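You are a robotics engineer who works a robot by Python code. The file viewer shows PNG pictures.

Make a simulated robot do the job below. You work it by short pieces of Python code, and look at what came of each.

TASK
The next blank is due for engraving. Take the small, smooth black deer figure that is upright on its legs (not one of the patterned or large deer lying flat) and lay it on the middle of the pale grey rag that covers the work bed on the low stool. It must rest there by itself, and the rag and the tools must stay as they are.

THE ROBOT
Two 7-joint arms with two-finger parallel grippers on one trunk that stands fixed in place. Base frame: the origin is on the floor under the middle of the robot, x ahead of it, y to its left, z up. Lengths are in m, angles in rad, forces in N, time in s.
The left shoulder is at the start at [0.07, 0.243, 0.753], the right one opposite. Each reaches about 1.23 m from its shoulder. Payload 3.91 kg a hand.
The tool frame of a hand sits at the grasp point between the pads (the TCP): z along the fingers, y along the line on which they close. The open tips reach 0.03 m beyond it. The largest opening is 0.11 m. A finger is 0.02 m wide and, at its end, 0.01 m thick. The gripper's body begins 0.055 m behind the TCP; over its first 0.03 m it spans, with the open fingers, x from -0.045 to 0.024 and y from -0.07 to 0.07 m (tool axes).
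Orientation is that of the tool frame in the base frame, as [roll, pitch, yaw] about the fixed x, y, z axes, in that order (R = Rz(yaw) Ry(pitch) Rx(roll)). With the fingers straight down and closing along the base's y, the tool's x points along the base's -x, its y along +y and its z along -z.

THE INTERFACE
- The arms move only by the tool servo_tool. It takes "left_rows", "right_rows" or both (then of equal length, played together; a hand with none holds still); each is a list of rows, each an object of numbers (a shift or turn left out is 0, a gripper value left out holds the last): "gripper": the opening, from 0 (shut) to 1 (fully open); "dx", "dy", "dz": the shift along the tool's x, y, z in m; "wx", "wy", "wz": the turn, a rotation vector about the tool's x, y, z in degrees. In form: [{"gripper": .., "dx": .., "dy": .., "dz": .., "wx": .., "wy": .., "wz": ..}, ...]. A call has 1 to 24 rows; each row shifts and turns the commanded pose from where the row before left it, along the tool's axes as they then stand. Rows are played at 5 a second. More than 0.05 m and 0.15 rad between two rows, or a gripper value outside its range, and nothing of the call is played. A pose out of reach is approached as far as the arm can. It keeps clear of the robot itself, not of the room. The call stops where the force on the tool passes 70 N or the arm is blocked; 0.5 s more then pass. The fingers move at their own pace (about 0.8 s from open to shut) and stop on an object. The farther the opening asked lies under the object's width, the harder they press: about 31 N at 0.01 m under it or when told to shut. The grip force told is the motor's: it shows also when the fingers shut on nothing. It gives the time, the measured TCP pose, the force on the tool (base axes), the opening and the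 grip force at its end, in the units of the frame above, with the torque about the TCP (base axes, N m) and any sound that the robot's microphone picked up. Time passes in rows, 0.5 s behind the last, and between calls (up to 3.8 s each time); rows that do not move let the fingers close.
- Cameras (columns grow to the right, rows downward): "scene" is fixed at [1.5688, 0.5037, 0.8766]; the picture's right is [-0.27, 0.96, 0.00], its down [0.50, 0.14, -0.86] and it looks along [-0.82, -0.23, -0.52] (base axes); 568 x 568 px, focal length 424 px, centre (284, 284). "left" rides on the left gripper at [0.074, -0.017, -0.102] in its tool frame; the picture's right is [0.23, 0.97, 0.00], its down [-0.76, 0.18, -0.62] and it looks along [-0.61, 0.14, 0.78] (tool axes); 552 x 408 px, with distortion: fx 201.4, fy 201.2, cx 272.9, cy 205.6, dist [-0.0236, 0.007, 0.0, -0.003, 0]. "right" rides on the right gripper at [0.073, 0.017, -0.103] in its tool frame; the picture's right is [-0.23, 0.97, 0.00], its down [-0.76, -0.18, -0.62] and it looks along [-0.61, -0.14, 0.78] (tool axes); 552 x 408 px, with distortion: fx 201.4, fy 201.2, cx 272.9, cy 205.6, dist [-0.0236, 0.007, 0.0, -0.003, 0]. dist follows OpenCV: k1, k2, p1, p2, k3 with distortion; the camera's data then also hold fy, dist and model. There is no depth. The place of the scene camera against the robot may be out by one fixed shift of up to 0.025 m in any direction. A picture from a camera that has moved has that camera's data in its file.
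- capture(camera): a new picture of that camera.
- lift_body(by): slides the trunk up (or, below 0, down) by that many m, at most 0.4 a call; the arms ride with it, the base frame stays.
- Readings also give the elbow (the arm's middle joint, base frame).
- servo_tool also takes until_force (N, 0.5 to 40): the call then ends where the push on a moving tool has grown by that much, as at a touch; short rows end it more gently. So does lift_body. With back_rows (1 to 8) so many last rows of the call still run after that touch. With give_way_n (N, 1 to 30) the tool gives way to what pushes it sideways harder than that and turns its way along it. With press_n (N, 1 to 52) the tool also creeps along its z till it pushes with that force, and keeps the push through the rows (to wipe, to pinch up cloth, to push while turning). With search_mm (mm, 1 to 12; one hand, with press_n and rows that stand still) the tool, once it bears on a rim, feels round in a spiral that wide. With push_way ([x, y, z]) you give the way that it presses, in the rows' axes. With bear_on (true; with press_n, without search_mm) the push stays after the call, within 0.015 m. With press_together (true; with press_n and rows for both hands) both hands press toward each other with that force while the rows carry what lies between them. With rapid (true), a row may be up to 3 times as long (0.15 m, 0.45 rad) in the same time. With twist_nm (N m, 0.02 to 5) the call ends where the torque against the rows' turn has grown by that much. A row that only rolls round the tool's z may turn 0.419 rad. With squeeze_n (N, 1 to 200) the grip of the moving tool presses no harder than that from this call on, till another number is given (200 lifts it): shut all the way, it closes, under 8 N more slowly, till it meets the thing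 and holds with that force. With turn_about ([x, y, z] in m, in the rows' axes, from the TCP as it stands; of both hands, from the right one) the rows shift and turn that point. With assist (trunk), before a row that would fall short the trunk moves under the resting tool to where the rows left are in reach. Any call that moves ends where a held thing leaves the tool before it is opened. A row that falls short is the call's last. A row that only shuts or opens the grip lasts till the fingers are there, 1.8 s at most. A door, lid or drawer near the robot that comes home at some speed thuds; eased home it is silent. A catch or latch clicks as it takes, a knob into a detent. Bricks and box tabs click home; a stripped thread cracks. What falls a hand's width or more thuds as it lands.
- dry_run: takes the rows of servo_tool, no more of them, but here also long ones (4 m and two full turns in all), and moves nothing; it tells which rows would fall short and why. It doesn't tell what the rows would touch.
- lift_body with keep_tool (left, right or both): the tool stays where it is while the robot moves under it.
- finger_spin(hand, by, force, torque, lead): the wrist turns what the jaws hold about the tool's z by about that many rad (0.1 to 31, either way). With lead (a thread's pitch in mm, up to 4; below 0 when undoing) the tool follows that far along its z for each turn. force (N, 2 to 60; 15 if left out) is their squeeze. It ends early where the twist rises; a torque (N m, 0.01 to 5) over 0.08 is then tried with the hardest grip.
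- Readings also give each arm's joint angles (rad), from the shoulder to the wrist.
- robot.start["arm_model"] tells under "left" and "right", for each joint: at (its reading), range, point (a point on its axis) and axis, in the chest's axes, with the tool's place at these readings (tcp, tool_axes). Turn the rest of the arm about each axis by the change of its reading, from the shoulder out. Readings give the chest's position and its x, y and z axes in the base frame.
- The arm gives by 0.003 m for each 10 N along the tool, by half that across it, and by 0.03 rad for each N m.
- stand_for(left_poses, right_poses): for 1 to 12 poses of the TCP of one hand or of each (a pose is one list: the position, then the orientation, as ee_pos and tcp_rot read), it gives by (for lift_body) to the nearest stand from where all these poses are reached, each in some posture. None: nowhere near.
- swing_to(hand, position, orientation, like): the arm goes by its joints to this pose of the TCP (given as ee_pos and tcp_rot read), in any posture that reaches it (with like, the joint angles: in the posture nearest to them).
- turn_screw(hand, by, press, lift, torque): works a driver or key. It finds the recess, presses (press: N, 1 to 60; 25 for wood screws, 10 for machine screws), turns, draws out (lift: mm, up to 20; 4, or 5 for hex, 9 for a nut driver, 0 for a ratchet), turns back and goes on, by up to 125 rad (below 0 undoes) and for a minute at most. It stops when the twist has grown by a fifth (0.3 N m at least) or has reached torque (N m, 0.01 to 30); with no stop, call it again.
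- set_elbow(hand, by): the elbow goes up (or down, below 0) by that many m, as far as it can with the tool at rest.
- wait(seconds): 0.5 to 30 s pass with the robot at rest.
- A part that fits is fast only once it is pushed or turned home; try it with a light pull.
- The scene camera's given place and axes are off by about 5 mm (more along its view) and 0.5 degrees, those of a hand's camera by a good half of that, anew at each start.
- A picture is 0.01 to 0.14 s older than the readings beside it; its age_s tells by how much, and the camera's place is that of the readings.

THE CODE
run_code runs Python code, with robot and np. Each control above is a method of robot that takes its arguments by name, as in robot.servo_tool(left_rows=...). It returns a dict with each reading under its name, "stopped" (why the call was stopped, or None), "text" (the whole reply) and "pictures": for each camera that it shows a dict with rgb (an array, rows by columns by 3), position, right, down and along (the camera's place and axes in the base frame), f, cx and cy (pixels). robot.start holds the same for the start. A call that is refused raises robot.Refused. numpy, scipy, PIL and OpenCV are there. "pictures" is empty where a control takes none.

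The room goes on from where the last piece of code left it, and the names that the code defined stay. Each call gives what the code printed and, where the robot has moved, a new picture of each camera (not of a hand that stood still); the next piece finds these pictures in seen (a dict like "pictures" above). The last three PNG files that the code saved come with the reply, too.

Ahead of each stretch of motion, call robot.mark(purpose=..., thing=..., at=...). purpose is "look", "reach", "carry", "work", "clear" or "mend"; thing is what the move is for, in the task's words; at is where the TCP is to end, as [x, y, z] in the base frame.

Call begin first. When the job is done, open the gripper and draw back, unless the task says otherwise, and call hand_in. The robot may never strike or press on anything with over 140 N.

Request:
begin()

```text
The code runs in /workdir/runs/start0.
time: 0.0
left_ee_pos: [0.4589, 0.4475, 0.539]
left_tcp_rot: [-3.141, -0.001, 3.141]
left_wrist_force: [-0.2, 0.1, -0.3]
left_torque: [-0.01, 0.0, -0.03]
left_gripper_width: 0.1098
left_gripper_force: 0.0
left_joint angles: [-0.079, 1.246, 0.197, 2.429, 1.431, -1.885, 0.791]
left_elbow: [0.0949, 0.758, 0.5853]
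right_ee_pos: [0.8712, -0.0007, 0.517]
right_tcp_rot: [-3.14, 0.0, -3.14]
right_wrist_force: [-0.6, -0.2, -0.1]
right_torque: [-0.03, 0.02, 0.01]
right_gripper_width: 0.1099
right_gripper_force: 0.0
right_joint angles: [1.066, 0.225, -0.843, 1.44, 0.934, -2.016, 0.876]
right_elbow: [0.5526, -0.3363, 0.518]
trunk travel left (down, up): [-0.198, 0.742]
chest position: [0.0057, 0.0031, 0.7523]
chest axes: [[1.0, -0.0002, -0.0079], [0.0002, 1.0, -0.0036], [0.0079, 0.0036, 1.0]]
at 0 s; pictures: scene, right, left
```

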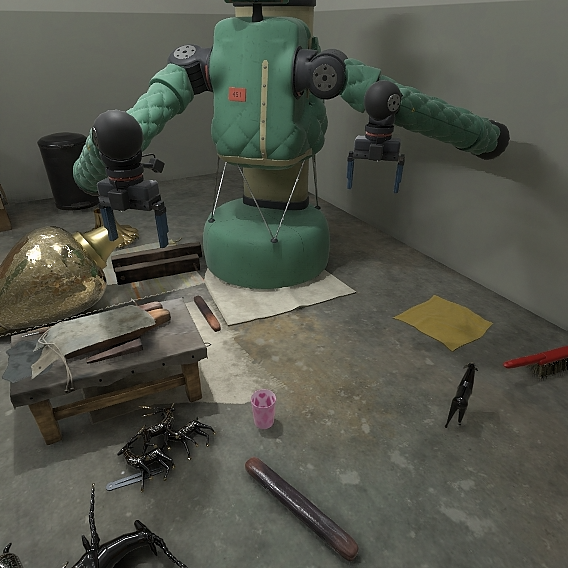

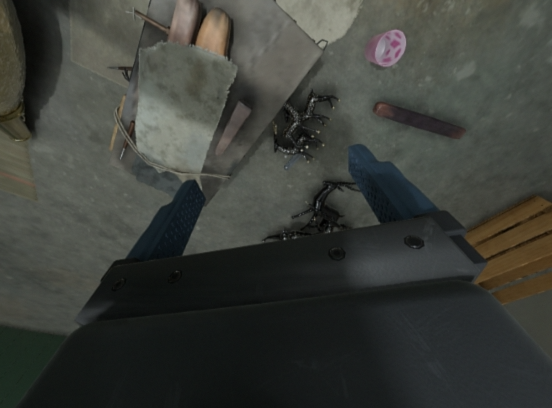

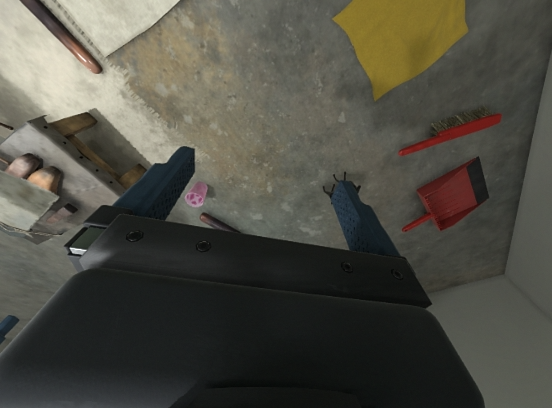

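```python
from PIL import Image
import cv2
S=robot.start
print(S.keys())
for k,p in S['pictures'].items():
    print(k,{a:(b if a!='rgb' else b.shape) for a,b in p.items()})
print(S['arm_model'])
def crop(p,box,sc,name):
    im=Image.fromarray(np.asarray(p['rgb']).astype(np.uint8)).crop(box)
    im=im.resize((im.width*sc,im.height*sc),Image.LANCZOS); im.save(name)
P0=S['pictures']
crop(P0['scene'],(420,345,510,445),9,'a.png')
crop(P0['scene'],(0,270,230,460),4,'b.png')
crop(P0['left'],(300,150,390,230),9,'c.png')
```

```text
dict_keys(['stopped', 'text', 'time', 'left_ee_pos', 'left_tcp_rot', 'left_wrist_force', 'left_torque', 'left_gripper_width', 'left_gripper_force', 'left_joint angles', 'left_elbow', 'right_ee_pos', 'right_tcp_rot', 'right_wrist_force', 'right_torque', 'right_gripper_width', 'right_gripper_force', 'right_joint angles', 'right_elbow', 'trunk travel left (down, up)', 'chest position', 'chest axes', 'pictures', 'arm_model'])
scene {'position': array([1.5688, 0.5037, 0.8766]), 'right': array([-0.273,  0.962,  0.   ]), 'down': array([ 0.4955,  0.1406, -0.8572]), 'along': array([-0.8246, -0.234 , -0.5151]), 'f': 424.2, 'cx': 284.0, 'cy': 284.0, 'age_s': 0.11, 'rgb': (568, 568, 3)}
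right {'position': array([0.7955, 0.0161, 0.6197]), 'right': array([ 0.227 ,  0.9739, -0.0019]), 'down': array([ 0.7622, -0.1765,  0.6228]), 'along': array([ 0.6062, -0.1429, -0.7824]), 'f': 201.4, 'cx': 272.9, 'cy': 205.6, 'fy': 201.2, 'dist': array([-0.0236,  0.007 ,  0.    , -0.003 ,  0.    ]), 'model': 'radial', 'age_s': 0.116, 'rgb': (408, 552, 3)}
left {'position': array([0.3863, 0.4293, 0.6424]), 'right': array([-0.2276,  0.9737, -0.    ]), 'down': array([0.763 , 0.1783, 0.6213]), 'along': array([ 0.605 ,  0.1413, -0.7836]), 'f': 201.4, 'cx': 272.9, 'cy': 205.6, 'fy': 201.2, 'dist': array([-0.0236,  0.007 ,  0.    , -0.003 ,  0.    ]), 'model': 'radial', 'age_s': 0.108, 'rgb': (408, 552, 3)}
{'left': {'at': [-0.07767, 1.24634, 0.19687, 2.42897, 1.43152, -1.8853, 0.79029], 'range': [[-1.15192, 2.96706], [-0.40143, 2.56563], [-2.56563, 2.56563], [0.03491, 2.51327], [-2.86234, 2.86234], [-2.00713, 2.00713], [-3.00197, 3.00197]], 'point': [[0.0641, 0.1532, 0.0018], [0.0641, 0.2398, 0.0021], [0.0605, 0.3938, -0.049], [0.0888, 0.7553, -0.1638], [0.2223, 0.6719, -0.1179], [0.4481, 0.4419, -0.0111], [0.4488, 0.4422, -0.0661]], 'axis': [[0.0, -1.0, -0.0036], [0.9976, 0.0003, -0.0698], [0.0223, -0.9489, 0.3147], [0.1304, -0.3093, -0.942], [-0.6649, 0.6775, -0.3145], [-0.7102, -0.7038, -0.0145], [-0.0142, -0.0064, 0.9999]], 'slides': [False, False, False, False, False, False, False], 'tcp': [0.4508, 0.4431, -0.2011], 'tool_axes': [[-0.9999, -0.0003, -0.0142], [-0.0003, 1.0, 0.0064], [0.0142, 0.0064, -0.9999]]}, 'right': {'at': [1.06622, 0.22585, -0.84282, 1.44007, 0.93323, -2.01568, 0.87581], 'range': [[-1.15192, 2.96706], [-0.40143, 2.56563], [-2.56563, 2.56563], [0.03491, 2.51327], [-2.86234, 2.86234], [-2.00713, 2.00713], [-3.00197, 3.00197]], 'point': [[0.0641, -0.1586,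 0.0007], [0.0641, -0.2452, 0.0004], [0.2031, -0.2812, -0.0751], [0.5447, -0.3384, -0.2324], [0.6653, -0.2398, -0.1812], [0.8594, -0.0054, -0.0309], [0.8602, -0.0051, -0.0859]], 'axis': [[0.0, -1.0, -0.0036], [-0.4766, 0.0031, -0.8791], [0.8568, -0.2222, -0.4653], [0.2248, -0.6511, 0.7249], [0.5717, 0.6906, 0.443], [0.7678, -0.6406, 0.0077], [0.0149, 0.0059, -0.9999]], 'slides': [False, False, False, False, False, False, False], 'tcp': [0.8622, -0.0043, -0.2209], 'tool_axes': [[-0.9999, 0.0003, -0.0149], [0.0002, 1.0, 0.0059], [0.0149, 0.0059, -0.9999]]}}
at 0 s; pictures: a.png, b.png, c.png
```

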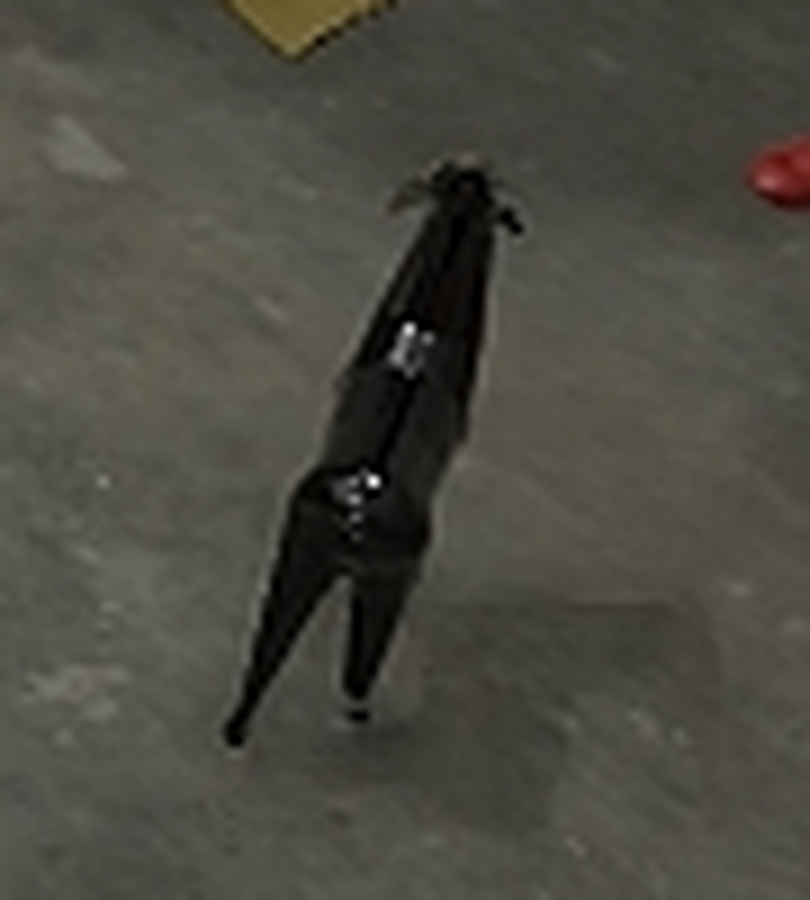

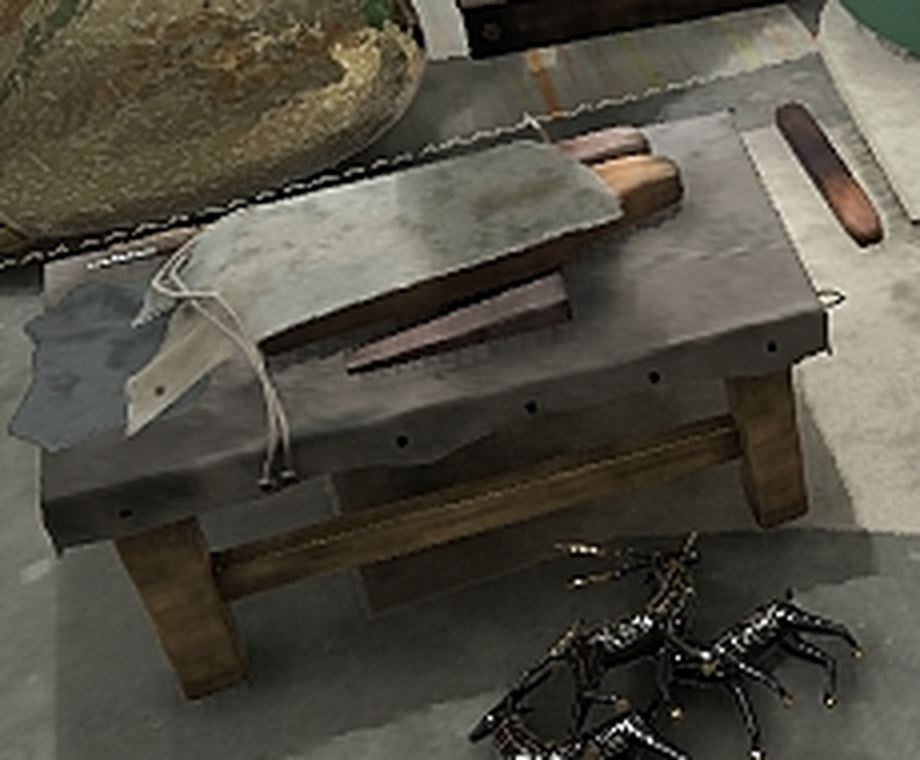

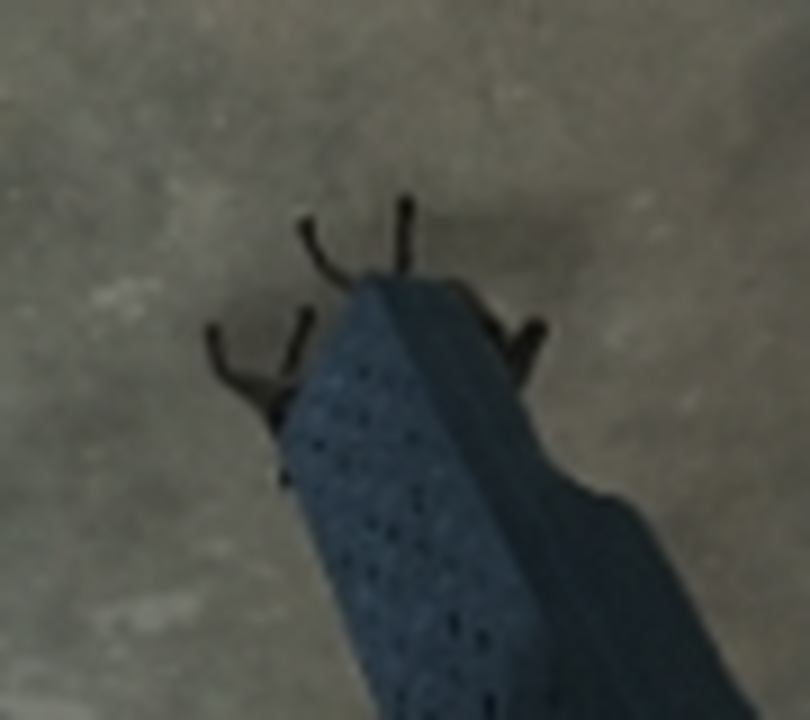

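```python
from scipy.spatial.transform import Rotation as Rot
def ray(p,u,v):
    fx=p['f'];fy=p.get('fy',fx)
    if 'dist' in p:
        K=np.array([[fx,0,p['cx']],[0,fy,p['cy']],[0,0,1.]])
        x,y=cv2.undistortPoints(np.array([[[u,v]]],float),K,np.array(p['dist'],float))[0,0]
    else:
        x=(u-p['cx'])/fx;y=(v-p['cy'])/fy
    d=np.array(p['along'])+x*np.array(p['right'])+y*np.array(p['down'])
    return np.array(p['position'],float),d/np.linalg.norm(d)
def onz(p,u,v,z=0):
    o,d=ray(p,u,v);return o+d*(z-o[2])/d[2]
def tri(*obs):
    A=np.zeros((3,3));b=np.zeros(3);rs=[ray(*o) for o in obs]
    for o,d in rs:
        M=np.eye(3)-np.outer(d,d);A+=M;b+=M@o
    X=np.linalg.solve(A,b)
    return X,[np.linalg.norm(np.cross(X-o,d)) for o,d in rs]
def proj(p,X):
    X=np.atleast_2d(X)-p['position']
    c=np.stack([X@p['right'],X@p['down'],X@p['along']],1)
    fx=p['f'];fy=p.get('fy',fx)
    K=np.array([[fx,0,p['cx']],[0,fy,p['cy']],[0,0,1.]])
    return cv2.projectPoints(c,np.zeros(3),np.zeros(3),K,np.array(p.get('dist',np.zeros(5)),float))[0][:,0]
np.set_printoptions(precision=4,suppress=True)
sc,L,R=P0['scene'],P0['left'],P0['right']
for n,(u,v) in dict(h1=(235,740),h2=(358,716)).items(): print(n,onz(sc,420+u/9,345+v/9))
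for (u,v) in [(212,328),(308,312),(305,222),(406,200)]: print(onz(L,300+u/9,150+v/9))
crop(R,(90,0,350,220),4,'a.png')
crop(L,(0,100,160,260),6,'b.png')
print('cup',onz(sc,263.5,423),onz(L,201,186),onz(R,378,50))
```

```text
h1 [0.7389 0.701  0.    ]
h2 [0.7203 0.7354 0.    ]
[0.748  0.7114 0.    ]
[0.7312 0.7478 0.    ]
[0.6915 0.729  0.    ]
[0.6727 0.7646 0.    ]
cup [0.854  0.2455 0.    ] [0.8519 0.2591 0.    ] [0.8572 0.2675 0.    ]
at 0 s; pictures: a.png, b.png
```

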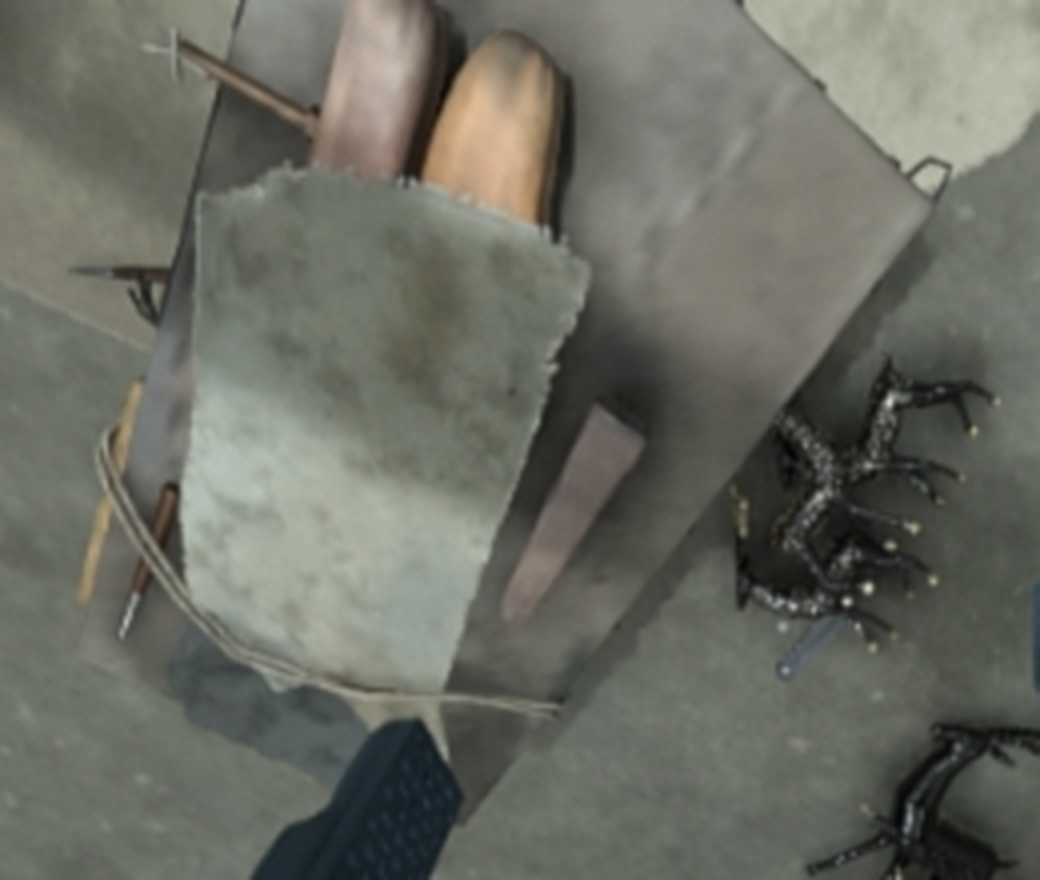

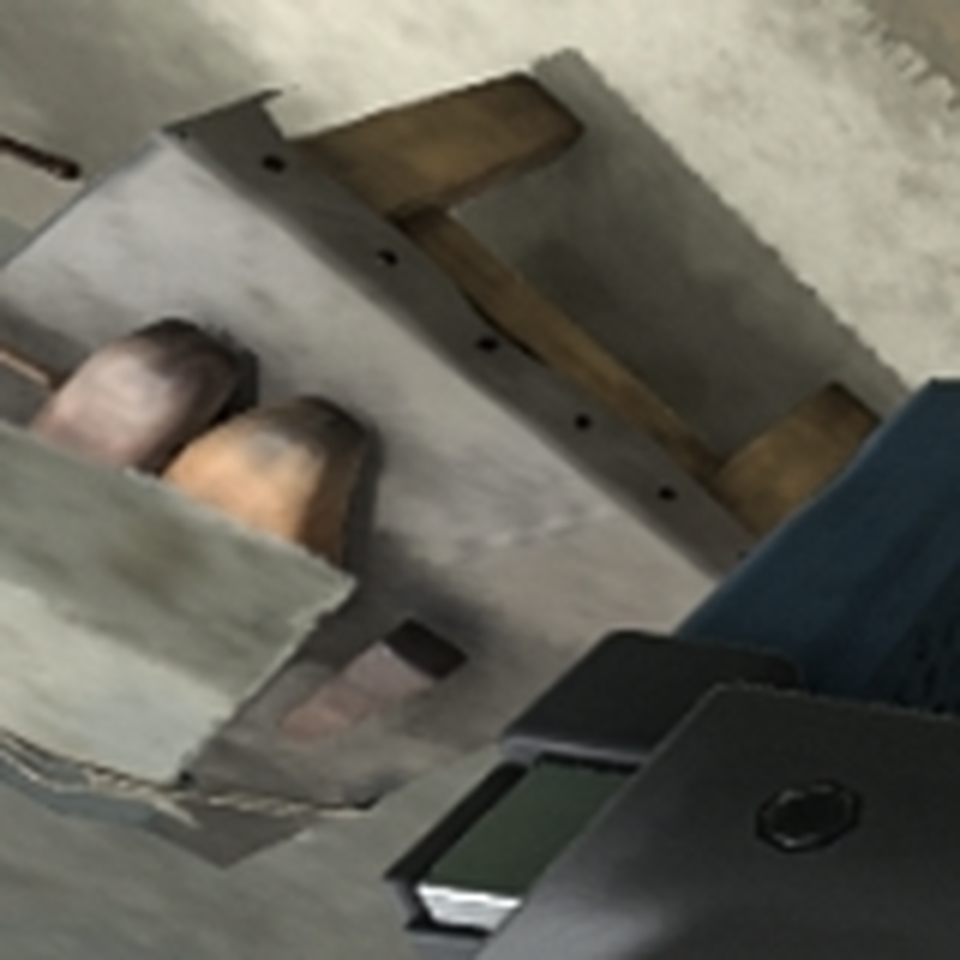

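```python
s=lambda u,v:(sc,u/4-.5,270+v/4-.5)
r=lambda u,v:(R,90+u/4-.5,v/4-.5)
l=lambda u,v:(L,u/6-.5,100+v/6-.5)
print('rag corner near-left',tri(s(622,214),r(590,265),l(355,583)), tri(r(590,265),l(355,583)))
print('rag corner near-right',tri(s(258,345),r(443,690),l(178,780)), tri(r(443,690),l(178,780)))
print('rag corner far-left',tri(s(520,140),r(197,195)))
print('rag far right',tri(s(205,228),r(186,590)))
print('stool corner',tri(s(826,308),r(932,205)))
print('stool corner2',tri(s(731,112),l(163,132)))
print('stool corner3',tri(s(48,503),r(463,826),l(224,868)))
print('wedge top',tri(s(562,272),r(645,440),l(440,682)))
print('wedge tip',tri(s(350,365),r(515,618),l(290,730)))
print('string nail',tri(s(276,482),r(560,710),l(372,803)))
for z in (0.2,0.22,0.24):
    print(z,[onz(*r(*q),z) for q in [(197,195),(290,168),(590,265),(443,690),(186,590)]])
    print(z,[onz(*s(*q),z) for q in [(520,140),(570,152),(622,214),(258,345),(205,228)]])
```

```text
rag corner near-left (array([ 0.8084, -0.049 ,  0.2247]), [np.float64(0.00869163418175119), np.float64(0.003876140338484074), np.float64(0.006368686059694934)]) (array([ 0.8073, -0.0451,  0.2217]), [np.float64(0.002451146710853335), np.float64(0.002451146710853409)])
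rag corner near-right (array([ 0.9756, -0.1951,  0.2179]), [np.float64(0.006067367325606659), np.float64(0.0003531938714140007), np.float64(0.00574357075849945)]) (array([ 0.9801, -0.1978,  0.2098]), [np.float64(0.0014508467543606549), np.float64(0.0014508467543607776)])
rag corner far-left (array([ 0.7467, -0.1809,  0.2247]), [np.float64(0.006447181619776828), np.float64(0.006447181619776695)])
rag far right (array([ 0.8916, -0.302 ,  0.2231]), [np.float64(0.005691542020410399), np.float64(0.005691542020410439)])
stool corner (array([0.8208, 0.0927, 0.1955]), [np.float64(0.004458885676942375), np.float64(0.004458885676942395)])
stool corner2 (array([ 0.6322, -0.0722,  0.1884]), [np.float64(0.0062849755074230245), np.float64(0.006284975507422945)])
stool corner3 (array([ 1.0895, -0.2449,  0.1894]), [np.float64(0.0057381309166410575), np.float64(0.0015006986757717111), np.float64(0.00432255191261745)])
wedge top (array([ 0.875 , -0.0477,  0.221 ]), [np.float64(0.014865858403856097), np.float64(0.0028354493213993046), np.float64(0.012577207794517953)])
wedge tip (array([ 0.9536, -0.1521,  0.1943]), [np.float64(0.008211639659200519), np.float64(0.004433489892241), np.float64(0.004356344118563834)])
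string nail (array([ 1.0276, -0.1542,  0.1735]), [np.float64(0.00375917385899169), np.float64(0.0026962074106460254), np.float64(0.0013473871099769139)])
0.2 [array([ 0.746 , -0.2003,  0.2   ]), array([ 0.747, -0.158,  0.2  ]), array([ 0.8061, -0.0503,  0.2   ]), array([ 0.9835, -0.2041,  0.2   ]), array([ 0.8947, -0.3132,  0.2   ])]
0.2 [array([ 0.7163, -0.1985,  0.2   ]), array([ 0.72  , -0.1556,  0.2   ]), array([ 0.7759, -0.0814,  0.2   ]), array([ 0.9546, -0.2232,  0.2   ]), array([ 0.8653, -0.3394,  0.2   ])]
0.22 [array([ 0.7483, -0.19  ,  0.22  ]), array([ 0.7493, -0.1497,  0.22  ]), array([ 0.8056, -0.0471,  0.22  ]), array([ 0.9746, -0.1936,  0.22  ]), array([ 0.8899, -0.2975,  0.22  ])]
0.22 [array([ 0.7415, -0.1777,  0.22  ]), array([ 0.7451, -0.1362,  0.22  ]), array([ 0.7993, -0.0641,  0.22  ]), array([ 0.9728, -0.2017,  0.22  ]), array([ 0.8861, -0.3145,  0.22  ])]
0.24 [array([ 0.7507, -0.1797,  0.24  ]), array([ 0.7516, -0.1414,  0.24  ]), array([ 0.8051, -0.0439,  0.24  ]), array([ 0.9656, -0.1831,  0.24  ]), array([ 0.8852, -0.2818,  0.24  ])]
0.24 [array([ 0.7667, -0.157 ,  0.24  ]), array([ 0.7702, -0.1167,  0.24  ]), array([ 0.8227, -0.0468,  0.24  ]), array([ 0.9909, -0.1802,  0.24  ]), array([ 0.9069, -0.2896,  0.24  ])]
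at 0 s; pictures: none, as the robot has not moved
```

```python
def pose(rd,h): return np.array(rd[h+'_ee_pos'],float),Rot.from_euler('xyz',rd[h+'_tcp_rot'])
def rows_from(poses,grips=None):
    out=[]
    for i in range(1,len(poses)):
        p0,R0=poses[i-1];p1,R1=poses[i]
        d=R0.inv().apply(p1-p0);w=(R0.inv()*R1).as_rotvec(degrees=True)
        row=dict(dx=d[0],dy=d[1],dz=d[2],wx=w[0],wy=w[1],wz=w[2])
        if grips is not None: row['gripper']=grips[i-1]
        out.append({k:float(v) for k,v in row.items()})
    return out
def ease(n): 
    t=np.linspace(0,1,n+1);return 0.5*t+0.5*(3*t*t-2*t**3)
def line(a,b,n):
    w=(a[1].inv()*b[1]).as_rotvec()
    return [(a[0]+(b[0]-a[0])*t,a[1]*Rot.from_rotvec(w*t)) for t in ease(n)]
Z=np.array([0,0,1.])
def deerR(hd):
    h=np.array([np.cos(np.radians(hd)),np.sin(np.radians(hd)),0]);return Rot.from_matrix(np.stack([h,np.cross(Z,h),Z],1))
def toolInDeer(t):
    t=np.radians(t);z=-np.array([0,np.sin(t),np.cos(t)]);x=np.array([1.,0,0]);return Rot.from_matrix(np.stack([x,np.cross(z,x),z],1))
def lieR(hd): return deerR(hd)*Rot.from_euler('x',90,degrees=True)
C=np.array([0.711,0.738,0.06])
Rg=deerR(163)*toolInDeer(60);zg=Rg.apply(Z)
a=pose(S,'left')
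pre=(C-0.2*zg+[0,0,0.03],deerR(163)*toolInDeer(52));g=(C-0.017*zg,Rg)
for hd in (141,160,180):
    Rp=lieR(hd)*toolInDeer(60)
    pl=(np.array([0.855,-0.18,0.24])-0.017*Rp.apply(Z),Rp)
    print(hd,Rp.apply(Z))
    print(robot.dry_run(left_rows=rows_from([a,pre,g,(g[0]+[0,0,0.15],Rg),(pl[0]+[0,0,0.1],Rp),pl]))['text'])
print('wall',onz(L,505,275),onz(L,548,20),onz(L,430,293))
print('head',tri((dict(sc,position=sc['position']+[0.01,0.012,0]),471.5,364),(L,360,186)))
```

```text
141 [-0.3147 -0.3886 -0.866 ]
left hand would fall short: row 4, 5 (row 4: the arm would meet the other arm; short by 0.277 m and 0.471 rad; another posture of the arm reaches the last pose; with assist the robot looks for a place from which the rows are in reach)
160 [-0.171  -0.4698 -0.866 ]
left hand would fall short: row 4, 5 (row 4: the arm would meet the other arm; short by 0.255 m and 0.436 rad; another posture of the arm reaches the last pose; with assist the robot looks for a place from which the rows are in reach)
180 [-0.    -0.5   -0.866]
left hand would fall short: row 4, 5 (row 4: the arm would meet the other arm; short by 0.199 m and 0.349 rad; another posture of the arm reaches the last pose; with assist the robot looks for a place from which the rows are in reach)
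wall [1.076  1.9826 0.    ] [0.1838 1.0576 0.    ] [1.3485 1.6899 0.    ]
head (array([0.6447, 0.7561, 0.1356]), [np.float64(0.001973598077354888), np.float64(0.0019735980773547884)])
at 0 s; pictures: scene
```

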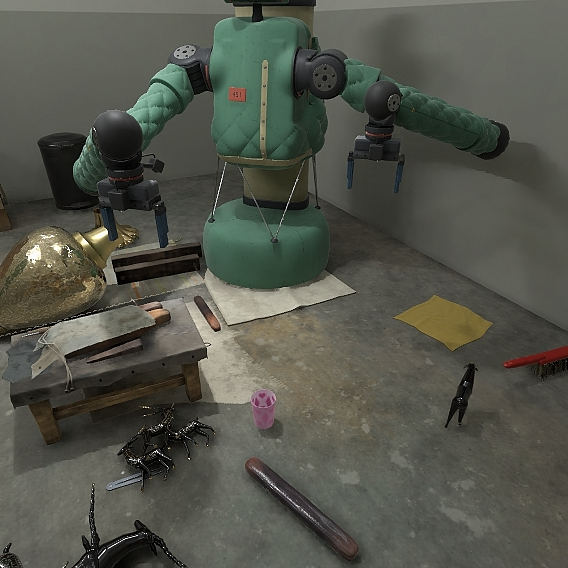

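```python
pre=(C-0.15*zg+[0,0,0.02],deerR(163)*toolInDeer(57))
rows=rows_from(line(a,pre,14))
print(robot.dry_run(left_rows=rows)['text'])
robot.mark(purpose='reach',thing='small smooth black deer figure',at=[float(x) for x in pre[0]])
r1=robot.servo_tool(left_rows=rows)
print(r1['text'],pre[0])
P1={k:robot.capture(camera=k)['pictures'][k] for k in ('left','scene')}
uv=proj(P1['left'],C)[0];print(uv)
crop(P1['left'],(190,50,370,220),6,'a.png')
```

```text
every row is in reach
time: 3.9
left_ee_pos: [0.6722, 0.6142, 0.1579]
left_tcp_rot: [2.148, 0.0, 2.849]
left_wrist_force: [-0.2, 0.4, 0.1]
left_torque: [0.01, 0.01, 0.0]
left_gripper_width: 0.1098
left_gripper_force: 0.1
left_joint angles: [0.305, 0.937, -0.777, 1.632, -0.052, -1.581, 0.367]
left_elbow: [0.1972, 0.663, 0.4334]
right_ee_pos: [0.8709, -0.0005, 0.5174]
right_tcp_rot: [-3.14, -0.001, -3.14]
right_wrist_force: [0.5, -0.3, 1.2]
right_torque: [-0.03, 0.02, 0.01]
right_gripper_width: 0.1099
right_gripper_force: 0.1
right_joint angles: [1.066, 0.225, -0.843, 1.442, 0.934, -2.018, 0.878]
right_elbow: [0.548, -0.336, 0.5181]
left joints allow a turn about the tool's z of: [3.84, -3.316]
trunk travel left (down, up): [-0.198, 0.742]
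chest position: [0.0071, 0.0026, 0.7534]
chest axes: [[1.0, -0.0001, -0.0089], [0.0001, 1.0, -0.0032], [0.0089, 0.0032, 1.0]] [0.673  0.6138 0.155 ]
[264.3146 120.9318]
at 4 s; pictures: scene, left, a.png
```

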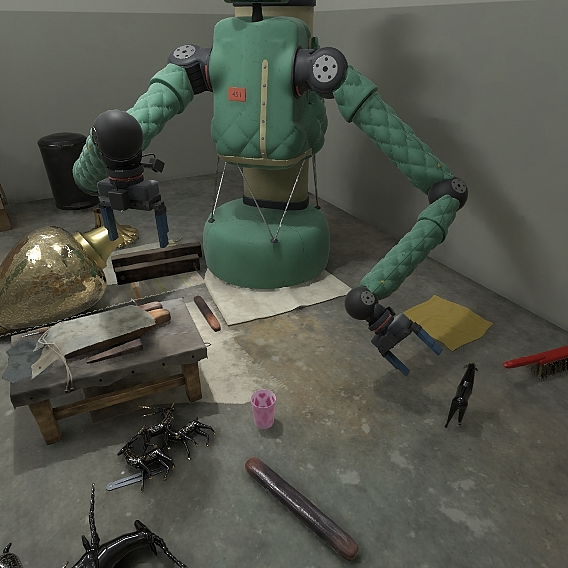

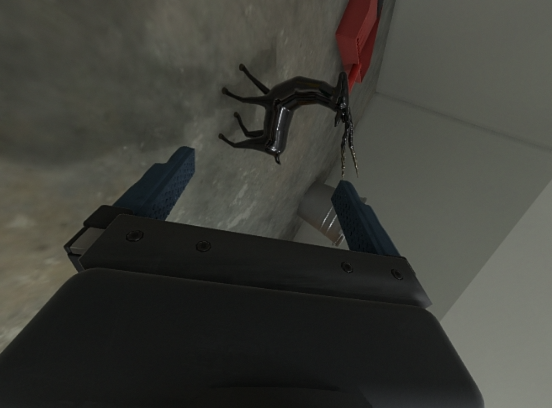

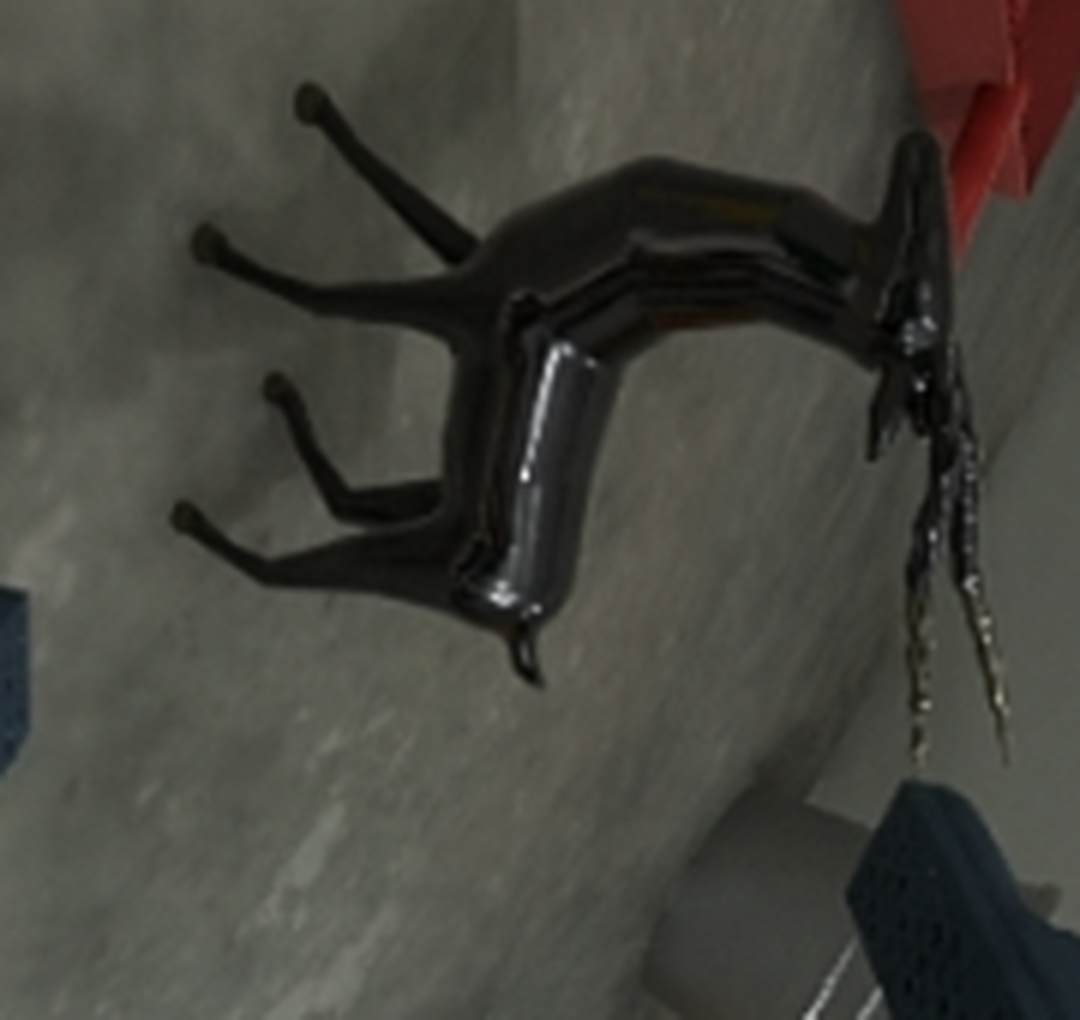

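```python
def avg(k,n=6):
    ps=[robot.capture(camera=k)['pictures'][k] for i in range(n)]
    p=dict(ps[-1]);p['rgb']=np.mean([q['rgb'] for q in ps],0);return p
def cropg(p,box,s_,name,g=0.6):
    q=dict(p);q['rgb']=255*(np.asarray(p['rgb'])/255.)**g;crop(q,box,s_,name)
L1=avg('left');S1=avg('scene')
cropg(S1,(435,350,495,435),12,'a.png');cropg(L1,(205,50,375,190),7,'b.png')
l1=lambda u,v:(L1,190+u/6-.5,50+v/6-.5)
l0=lambda u,v:(L,300+u/9-.5,150+v/9-.5)
for n,a1,a0 in [('HL',(184,517),(212,330)),('HR',(277,389),(308,314)),('FL',(207,245),(305,224)),('FR',(310,103),(406,203))]:
    print(n,tri(l1(*a1),l0(*a0)),onz(*l1(*a1),0.003),onz(*l0(*a0),0.003))
print('muzzle',tri(l1(917,140),l0(540,325)))
print('tail',tri(l1(540,685),l0(284,487)))
```

```text
HL (array([0.7404, 0.7061, 0.009 ]), [np.float64(0.00198288504265662), np.float64(0.0019828850426565113)]) [0.7436 0.712  0.003 ] [0.7456 0.7078 0.003 ]
HR (array([0.725 , 0.7424, 0.007 ]), [np.float64(0.001712551340245442), np.float64(0.0017125513402454046)]) [0.7262 0.7467 0.003 ] [0.7289 0.744  0.003 ]
FL (array([0.6839, 0.721 , 0.0124]), [np.float64(0.000956940175159278), np.float64(0.0009569401751592098)]) [0.6883 0.7298 0.003 ] [0.6894 0.7253 0.003 ]
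FR (array([0.6681, 0.7581, 0.0084]), [np.float64(0.0005338951450578766), np.float64(0.000533895145057892)]) [0.6702 0.764  0.003 ] [0.6711 0.761  0.003 ]
muzzle (array([0.6432, 0.7567, 0.1349]), [np.float64(0.0010104644042367395), np.float64(0.001010464404236715)])
tail (array([0.751 , 0.721 , 0.0982]), [np.float64(0.0017098146840014133), np.float64(0.0017098146840012658)])
at 4 s; pictures: a.png, b.png
```

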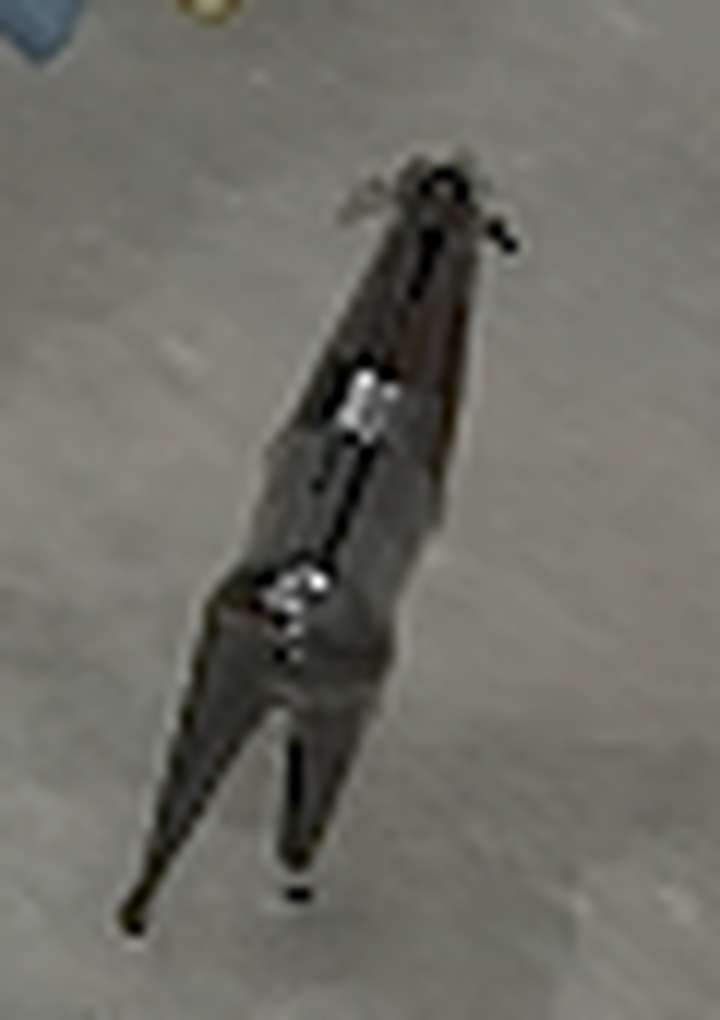

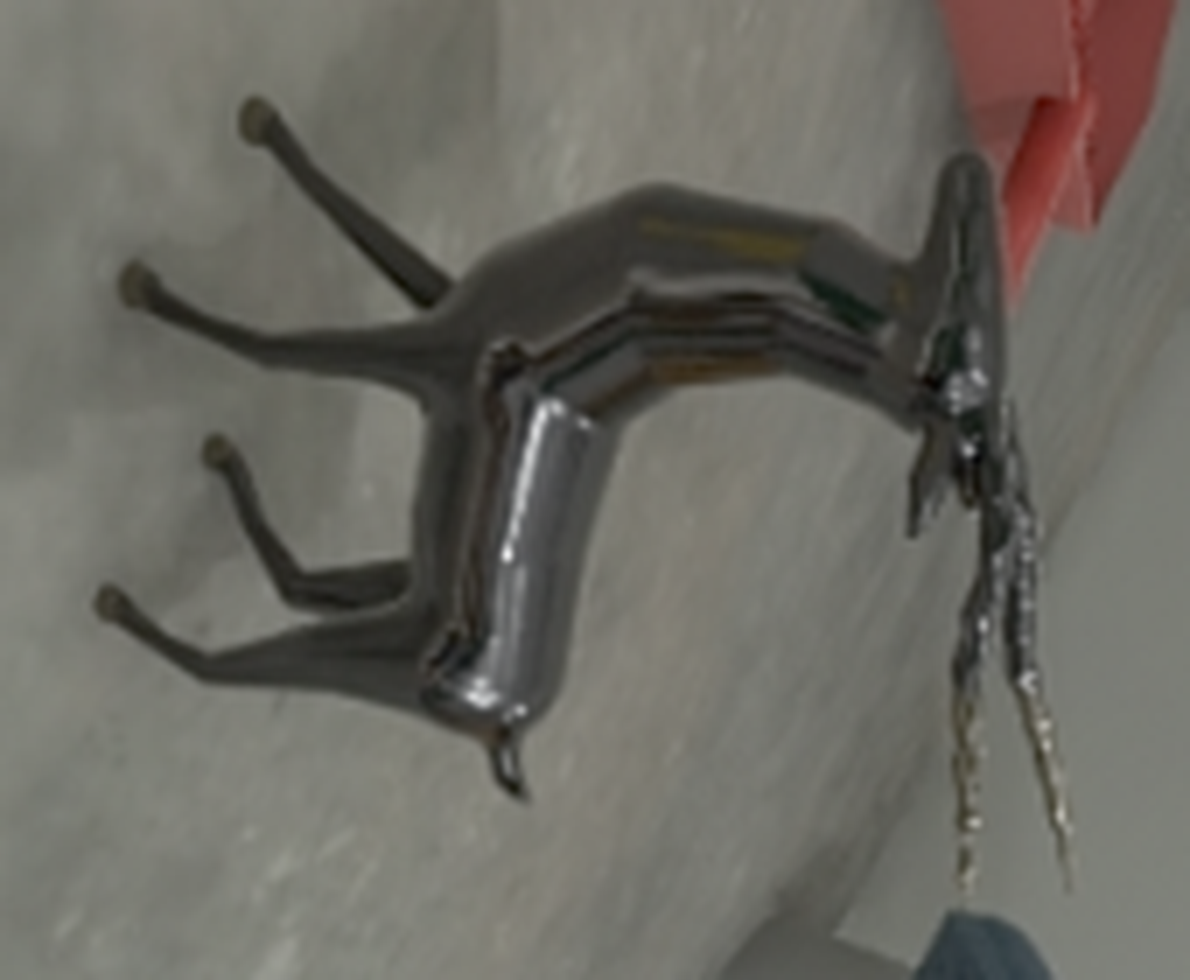

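```python
O=np.array([0.706,0.7360,0]);HD=162.3;D=deerR(HD)
def rect(p,org,e1,e2,r1_,r2_,name,res=0.00025,g=0.6):
    a_=np.arange(r1_[0],r1_[1],res);b_=np.arange(r2_[1],r2_[0],-res)
    A,B=np.meshgrid(a_,b_);X=org+A[...,None]*e1+B[...,None]*e2
    uv=proj(p,X.reshape(-1,3)).reshape(A.shape+(2,)).astype(np.float32)
    im=cv2.remap((255*(np.asarray(p['rgb'])/255.)**g).astype(np.uint8),uv[...,0],uv[...,1],cv2.INTER_CUBIC)
    ov=im.copy()
    for x in np.arange(np.ceil(r1_[0]/0.02)*0.02,r1_[1],0.02):
        c=int((x-r1_[0])/res);cv2.line(ov,(c,0),(c,im.shape[0]),(255,255,0),1);cv2.putText(ov,'%d'%round(x*1000),(c+2,14),0,0.5,(255,255,0))
    for y in np.arange(np.ceil(r2_[0]/0.02)*0.02,r2_[1],0.02):
        c=int((r2_[1]-y)/res);cv2.line(ov,(0,c),(im.shape[1],c),(255,255,0),1);cv2.putText(ov,'%d'%round(y*1000),(2,c-2),0,0.5,(255,255,0))
    Image.fromarray(cv2.addWeighted(im,0.45,ov,0.55,0)).save(name)
rect(L1,O,D.apply([1,0,0]),Z,(-0.11,0.11),(-0.02,0.22),'a.png')
def onlat(obs,lat):
    o,d=ray(*obs);o=D.inv().apply(o-O);d=D.inv().apply(d);return o+d*(lat-o[1])/d[1]
b7=lambda u,v:(L1,205+u/7-.5,50+v/7-.5)
for w in (0.004,0.008,0.012,0.016,0.02):
    print(w,onlat(b7(1070,888),w),onlat(b7(965,905),-w),'|',onlat(b7(1070,888),-w),onlat(b7(965,905),w))
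for n,q in dict(HL=(110,603),HR=(218,452),FL=(137,285),FR=(257,120)).items(): print(n,D.inv().apply(onz(*b7(*q),0.004)-O))
print(D.inv().apply(L1['position']-O),D.inv().apply(sc['position']+[0.01,0.012,0]-O))
```

```text
0.004 [-0.0152  0.004   0.1918] [-0.0284 -0.004   0.1782] | [-0.0182 -0.004   0.1915] [-0.025  0.004  0.179]
0.008 [-0.0137  0.008   0.1919] [-0.0301 -0.008   0.1778] | [-0.0197 -0.008   0.1914] [-0.0234  0.008   0.1793]
0.012 [-0.0122  0.012   0.1921] [-0.0317 -0.012   0.1775] | [-0.0211 -0.012   0.1913] [-0.0217  0.012   0.1797]
0.016 [-0.0107  0.016   0.1922] [-0.0334 -0.016   0.1771] | [-0.0226 -0.016   0.1911] [-0.02    0.016   0.1801]
0.02 [-0.0092  0.02    0.1924] [-0.0351 -0.02    0.1767] | [-0.0241 -0.02    0.191 ] [-0.0184  0.02    0.1805]
HL [-0.0426  0.0124  0.004 ]
HR [-0.0152 -0.015   0.004 ]
FL [0.0154 0.0122 0.004 ]
FR [ 0.0428 -0.0147  0.004 ]
[0.0666 0.2233 0.1994] [-0.8985 -0.0555  0.8766]
at 4 s; pictures: a.png
```

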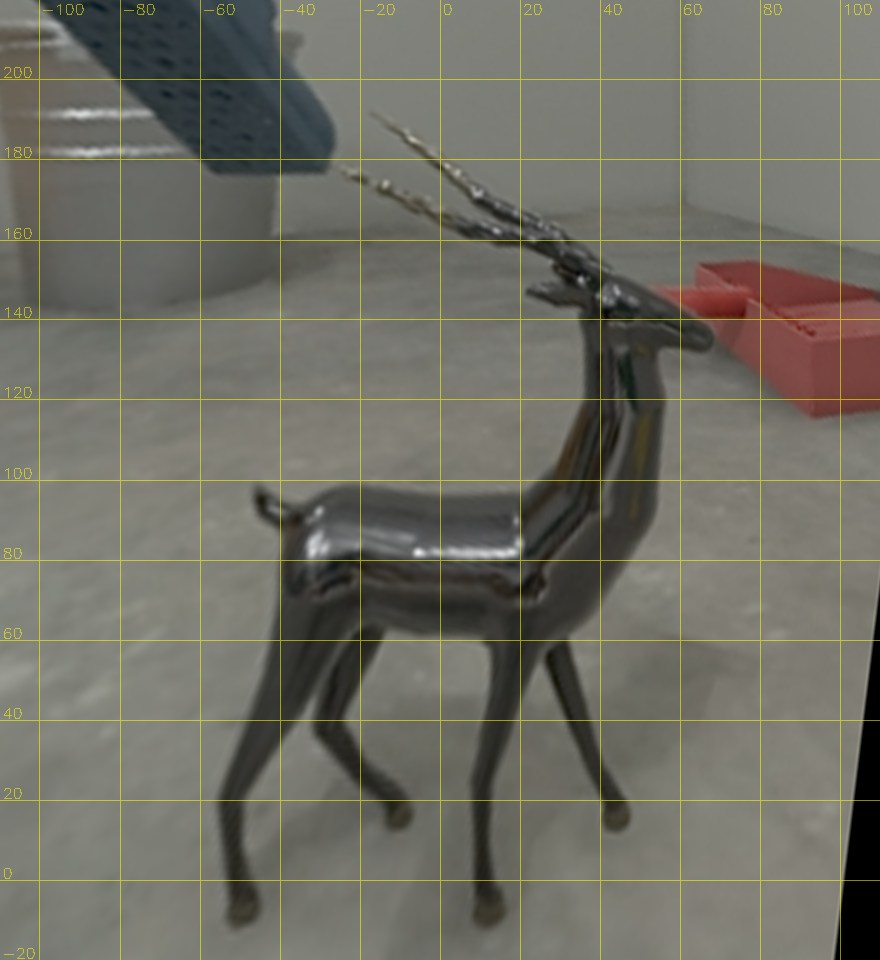

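```python
def overlay(p,segs,box,s_,name,g=0.6):
    im=Image.fromarray((255*(np.asarray(p['rgb'])/255.)**g).astype(np.uint8)).crop(box)
    im=np.array(im.resize((im.width*s_,im.height*s_),Image.LANCZOS))
    for sg in segs:
        uv=((proj(p,np.array(sg))+.5-np.array(box[:2]))*s_).astype(np.int32)
        cv2.polylines(im,[uv],False,(255,255,0),1)
    Image.fromarray(im).save(name)
def fingersegs(ps,w):
    out=[]
    for sg in (-1,1):
        y=sg*w/2
        out.append(ps[0]+ps[1].apply([[0.01,y,-0.03],[0.01,y,0.03],[-0.01,y,0.03],[-0.01,y,-0.03]]))
        out.append(ps[0]+ps[1].apply([[0.01,y,0.03],[0.01,y+sg*0.01,0.03]]))
        out.append(ps[0]+ps[1].apply([[0.01,y,0.0],[-0.01,y,0.0]]))
    return out
cur=pose(r1,'left')
overlay(L1,fingersegs(cur,0.11),(100,130,420,270),4,'a.png')
T=75
B=O+D.apply([-0.004,-0.001,0.079]);Rg=D*toolInDeer(T);zg=Rg.apply(Z)
g=(B-0.021*zg,Rg);pre2=(B-0.07*zg,Rg)
print(robot.dry_run(left_rows=rows_from([cur,pre2,g]))['text'])
e1=np.array([np.cos(np.radians(-39)),np.sin(np.radians(-39)),0])
R0=avg('right')
rect(R0,np.array([0.855,-0.18,0.22]),e1,np.cross(Z,e1),(-0.17,0.17),(-0.14,0.14),'b.png',res=0.0004,g=0.9)
cropg(S1,(335,275,495,435),6,'c.png')
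```

```text
every row is in reach
at 4 s; pictures: scene, a.png, b.png, c.png
```

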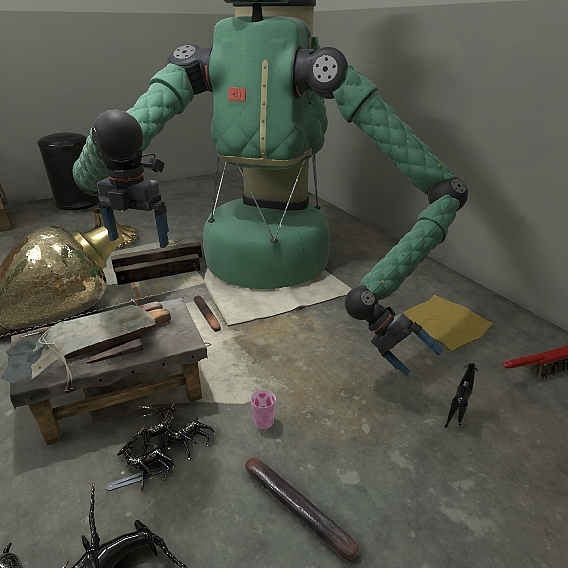

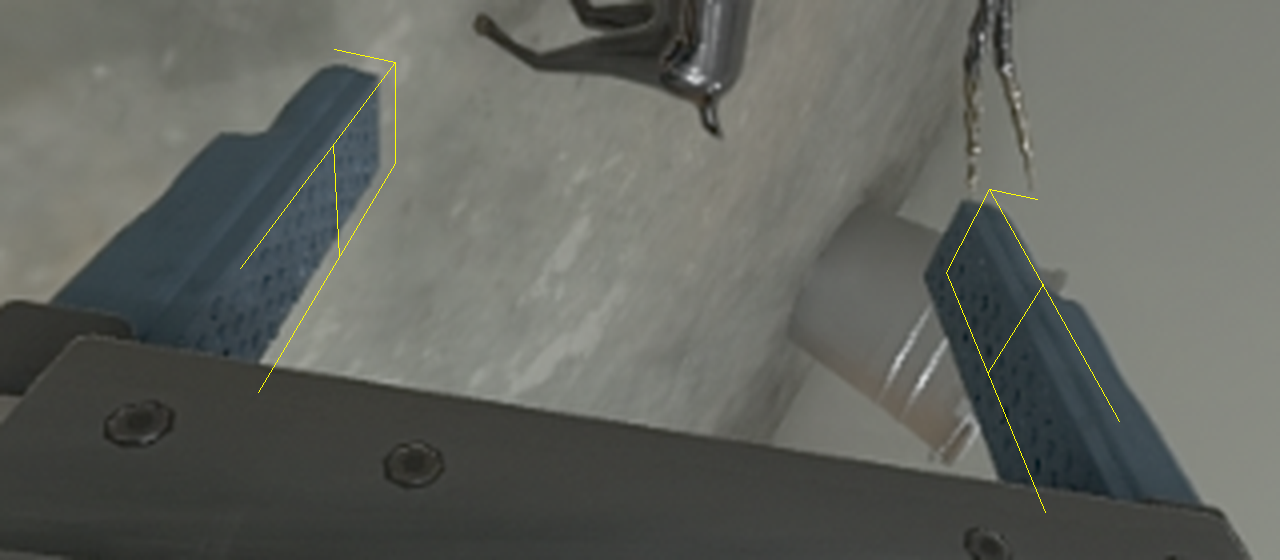

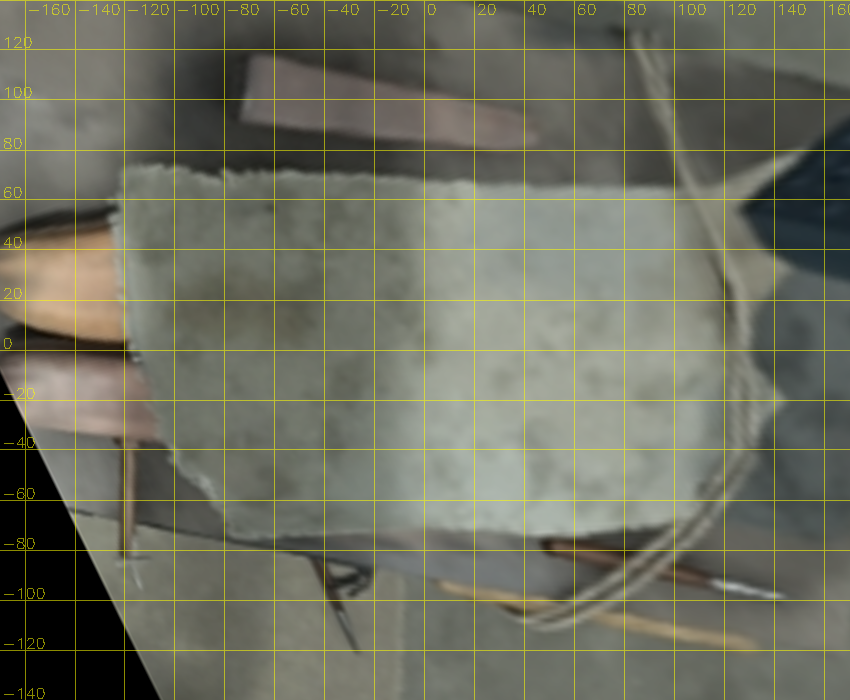

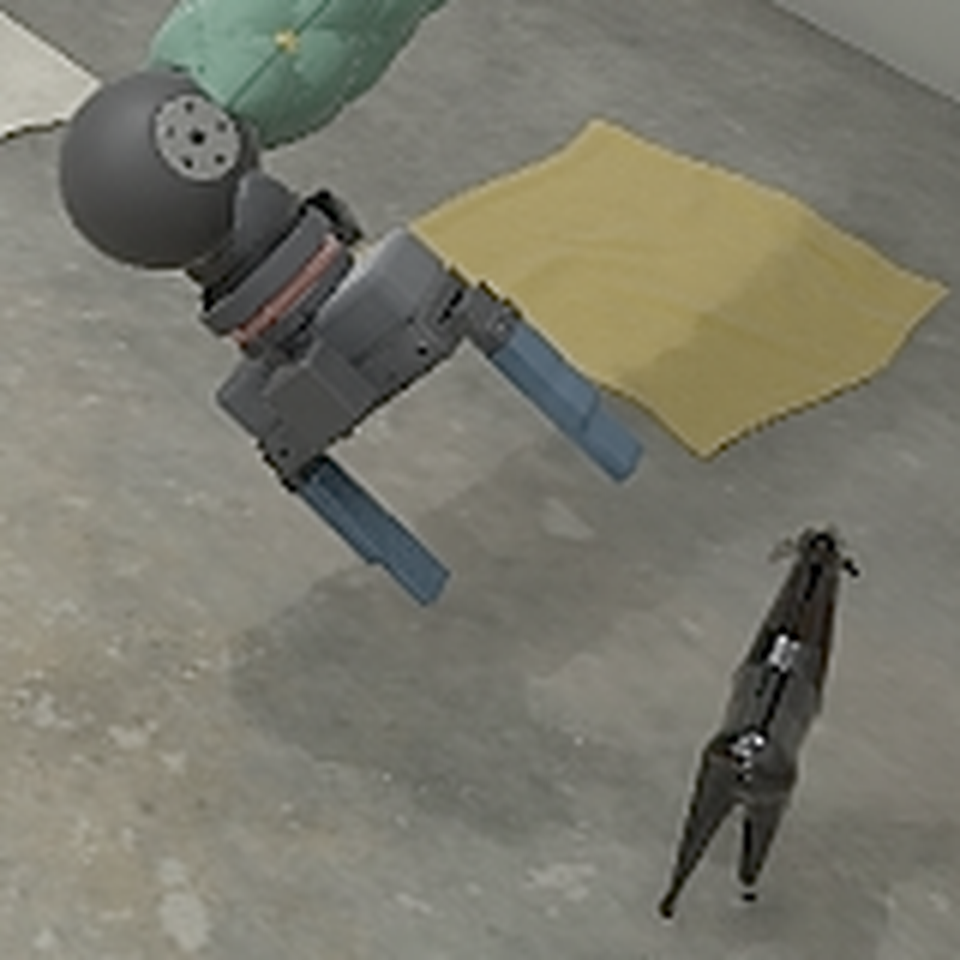

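```python
B=O+D.apply([-0.004,-0.002,0.080]);pre2=(B-0.07*zg,Rg)
n=7
rows=rows_from(line(cur,pre2,n),list(np.linspace(1,0.56,n+1)[1:]))
robot.mark(purpose='reach',thing='small smooth black deer figure',at=[float(x) for x in pre2[0]])
r2=robot.servo_tool(left_rows=rows)
print(r2['text'],pre2[0])
L2=avg('left');S2=avg('scene');cur=pose(r2,'left')
overlay(L2,fingersegs(cur,r2['left_gripper_width']),(170,50,450,250),4,'a.png')
rect(L2,O,D.apply([1,0,0]),Z,(-0.11,0.11),(-0.02,0.22),'b.png')
cropg(S2,(335,275,495,435),6,'c.png')
```

```text
time: 5.8
left_ee_pos: [0.6899, 0.6721, 0.097]
left_tcp_rot: [1.832, -0.002, 2.833]
left_wrist_force: [0.8, 0.6, 0.8]
left_torque: [0.01, -0.02, 0.02]
left_gripper_width: 0.0621
left_gripper_force: 0.1
left_joint angles: [0.342, 0.848, -0.878, 1.346, -0.386, -1.513, 0.485]
left_elbow: [0.2178, 0.6287, 0.4048]
right_ee_pos: [0.8709, -0.0005, 0.5174]
right_tcp_rot: [-3.14, -0.001, -3.14]
right_wrist_force: [-0.4, 0.1, -0.3]
right_torque: [-0.02, -0.03, 0.03]
right_gripper_width: 0.1099
right_gripper_force: 0.1
right_joint angles: [1.066, 0.225, -0.843, 1.443, 0.934, -2.018, 0.878]
right_elbow: [0.548, -0.336, 0.5181]
left joints allow a turn about the tool's z of: [4.189, -2.967]
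trunk travel left (down, up): [-0.198, 0.742]
chest position: [0.0072, 0.0026, 0.7534]
chest axes: [[1.0, 0.0, -0.0091], [0.0, 1.0, -0.0032], [0.0091, 0.0032, 1.0]] [0.6899 0.6723 0.0981]
at 6 s; pictures: scene, left, a.png, b.png, c.png
```

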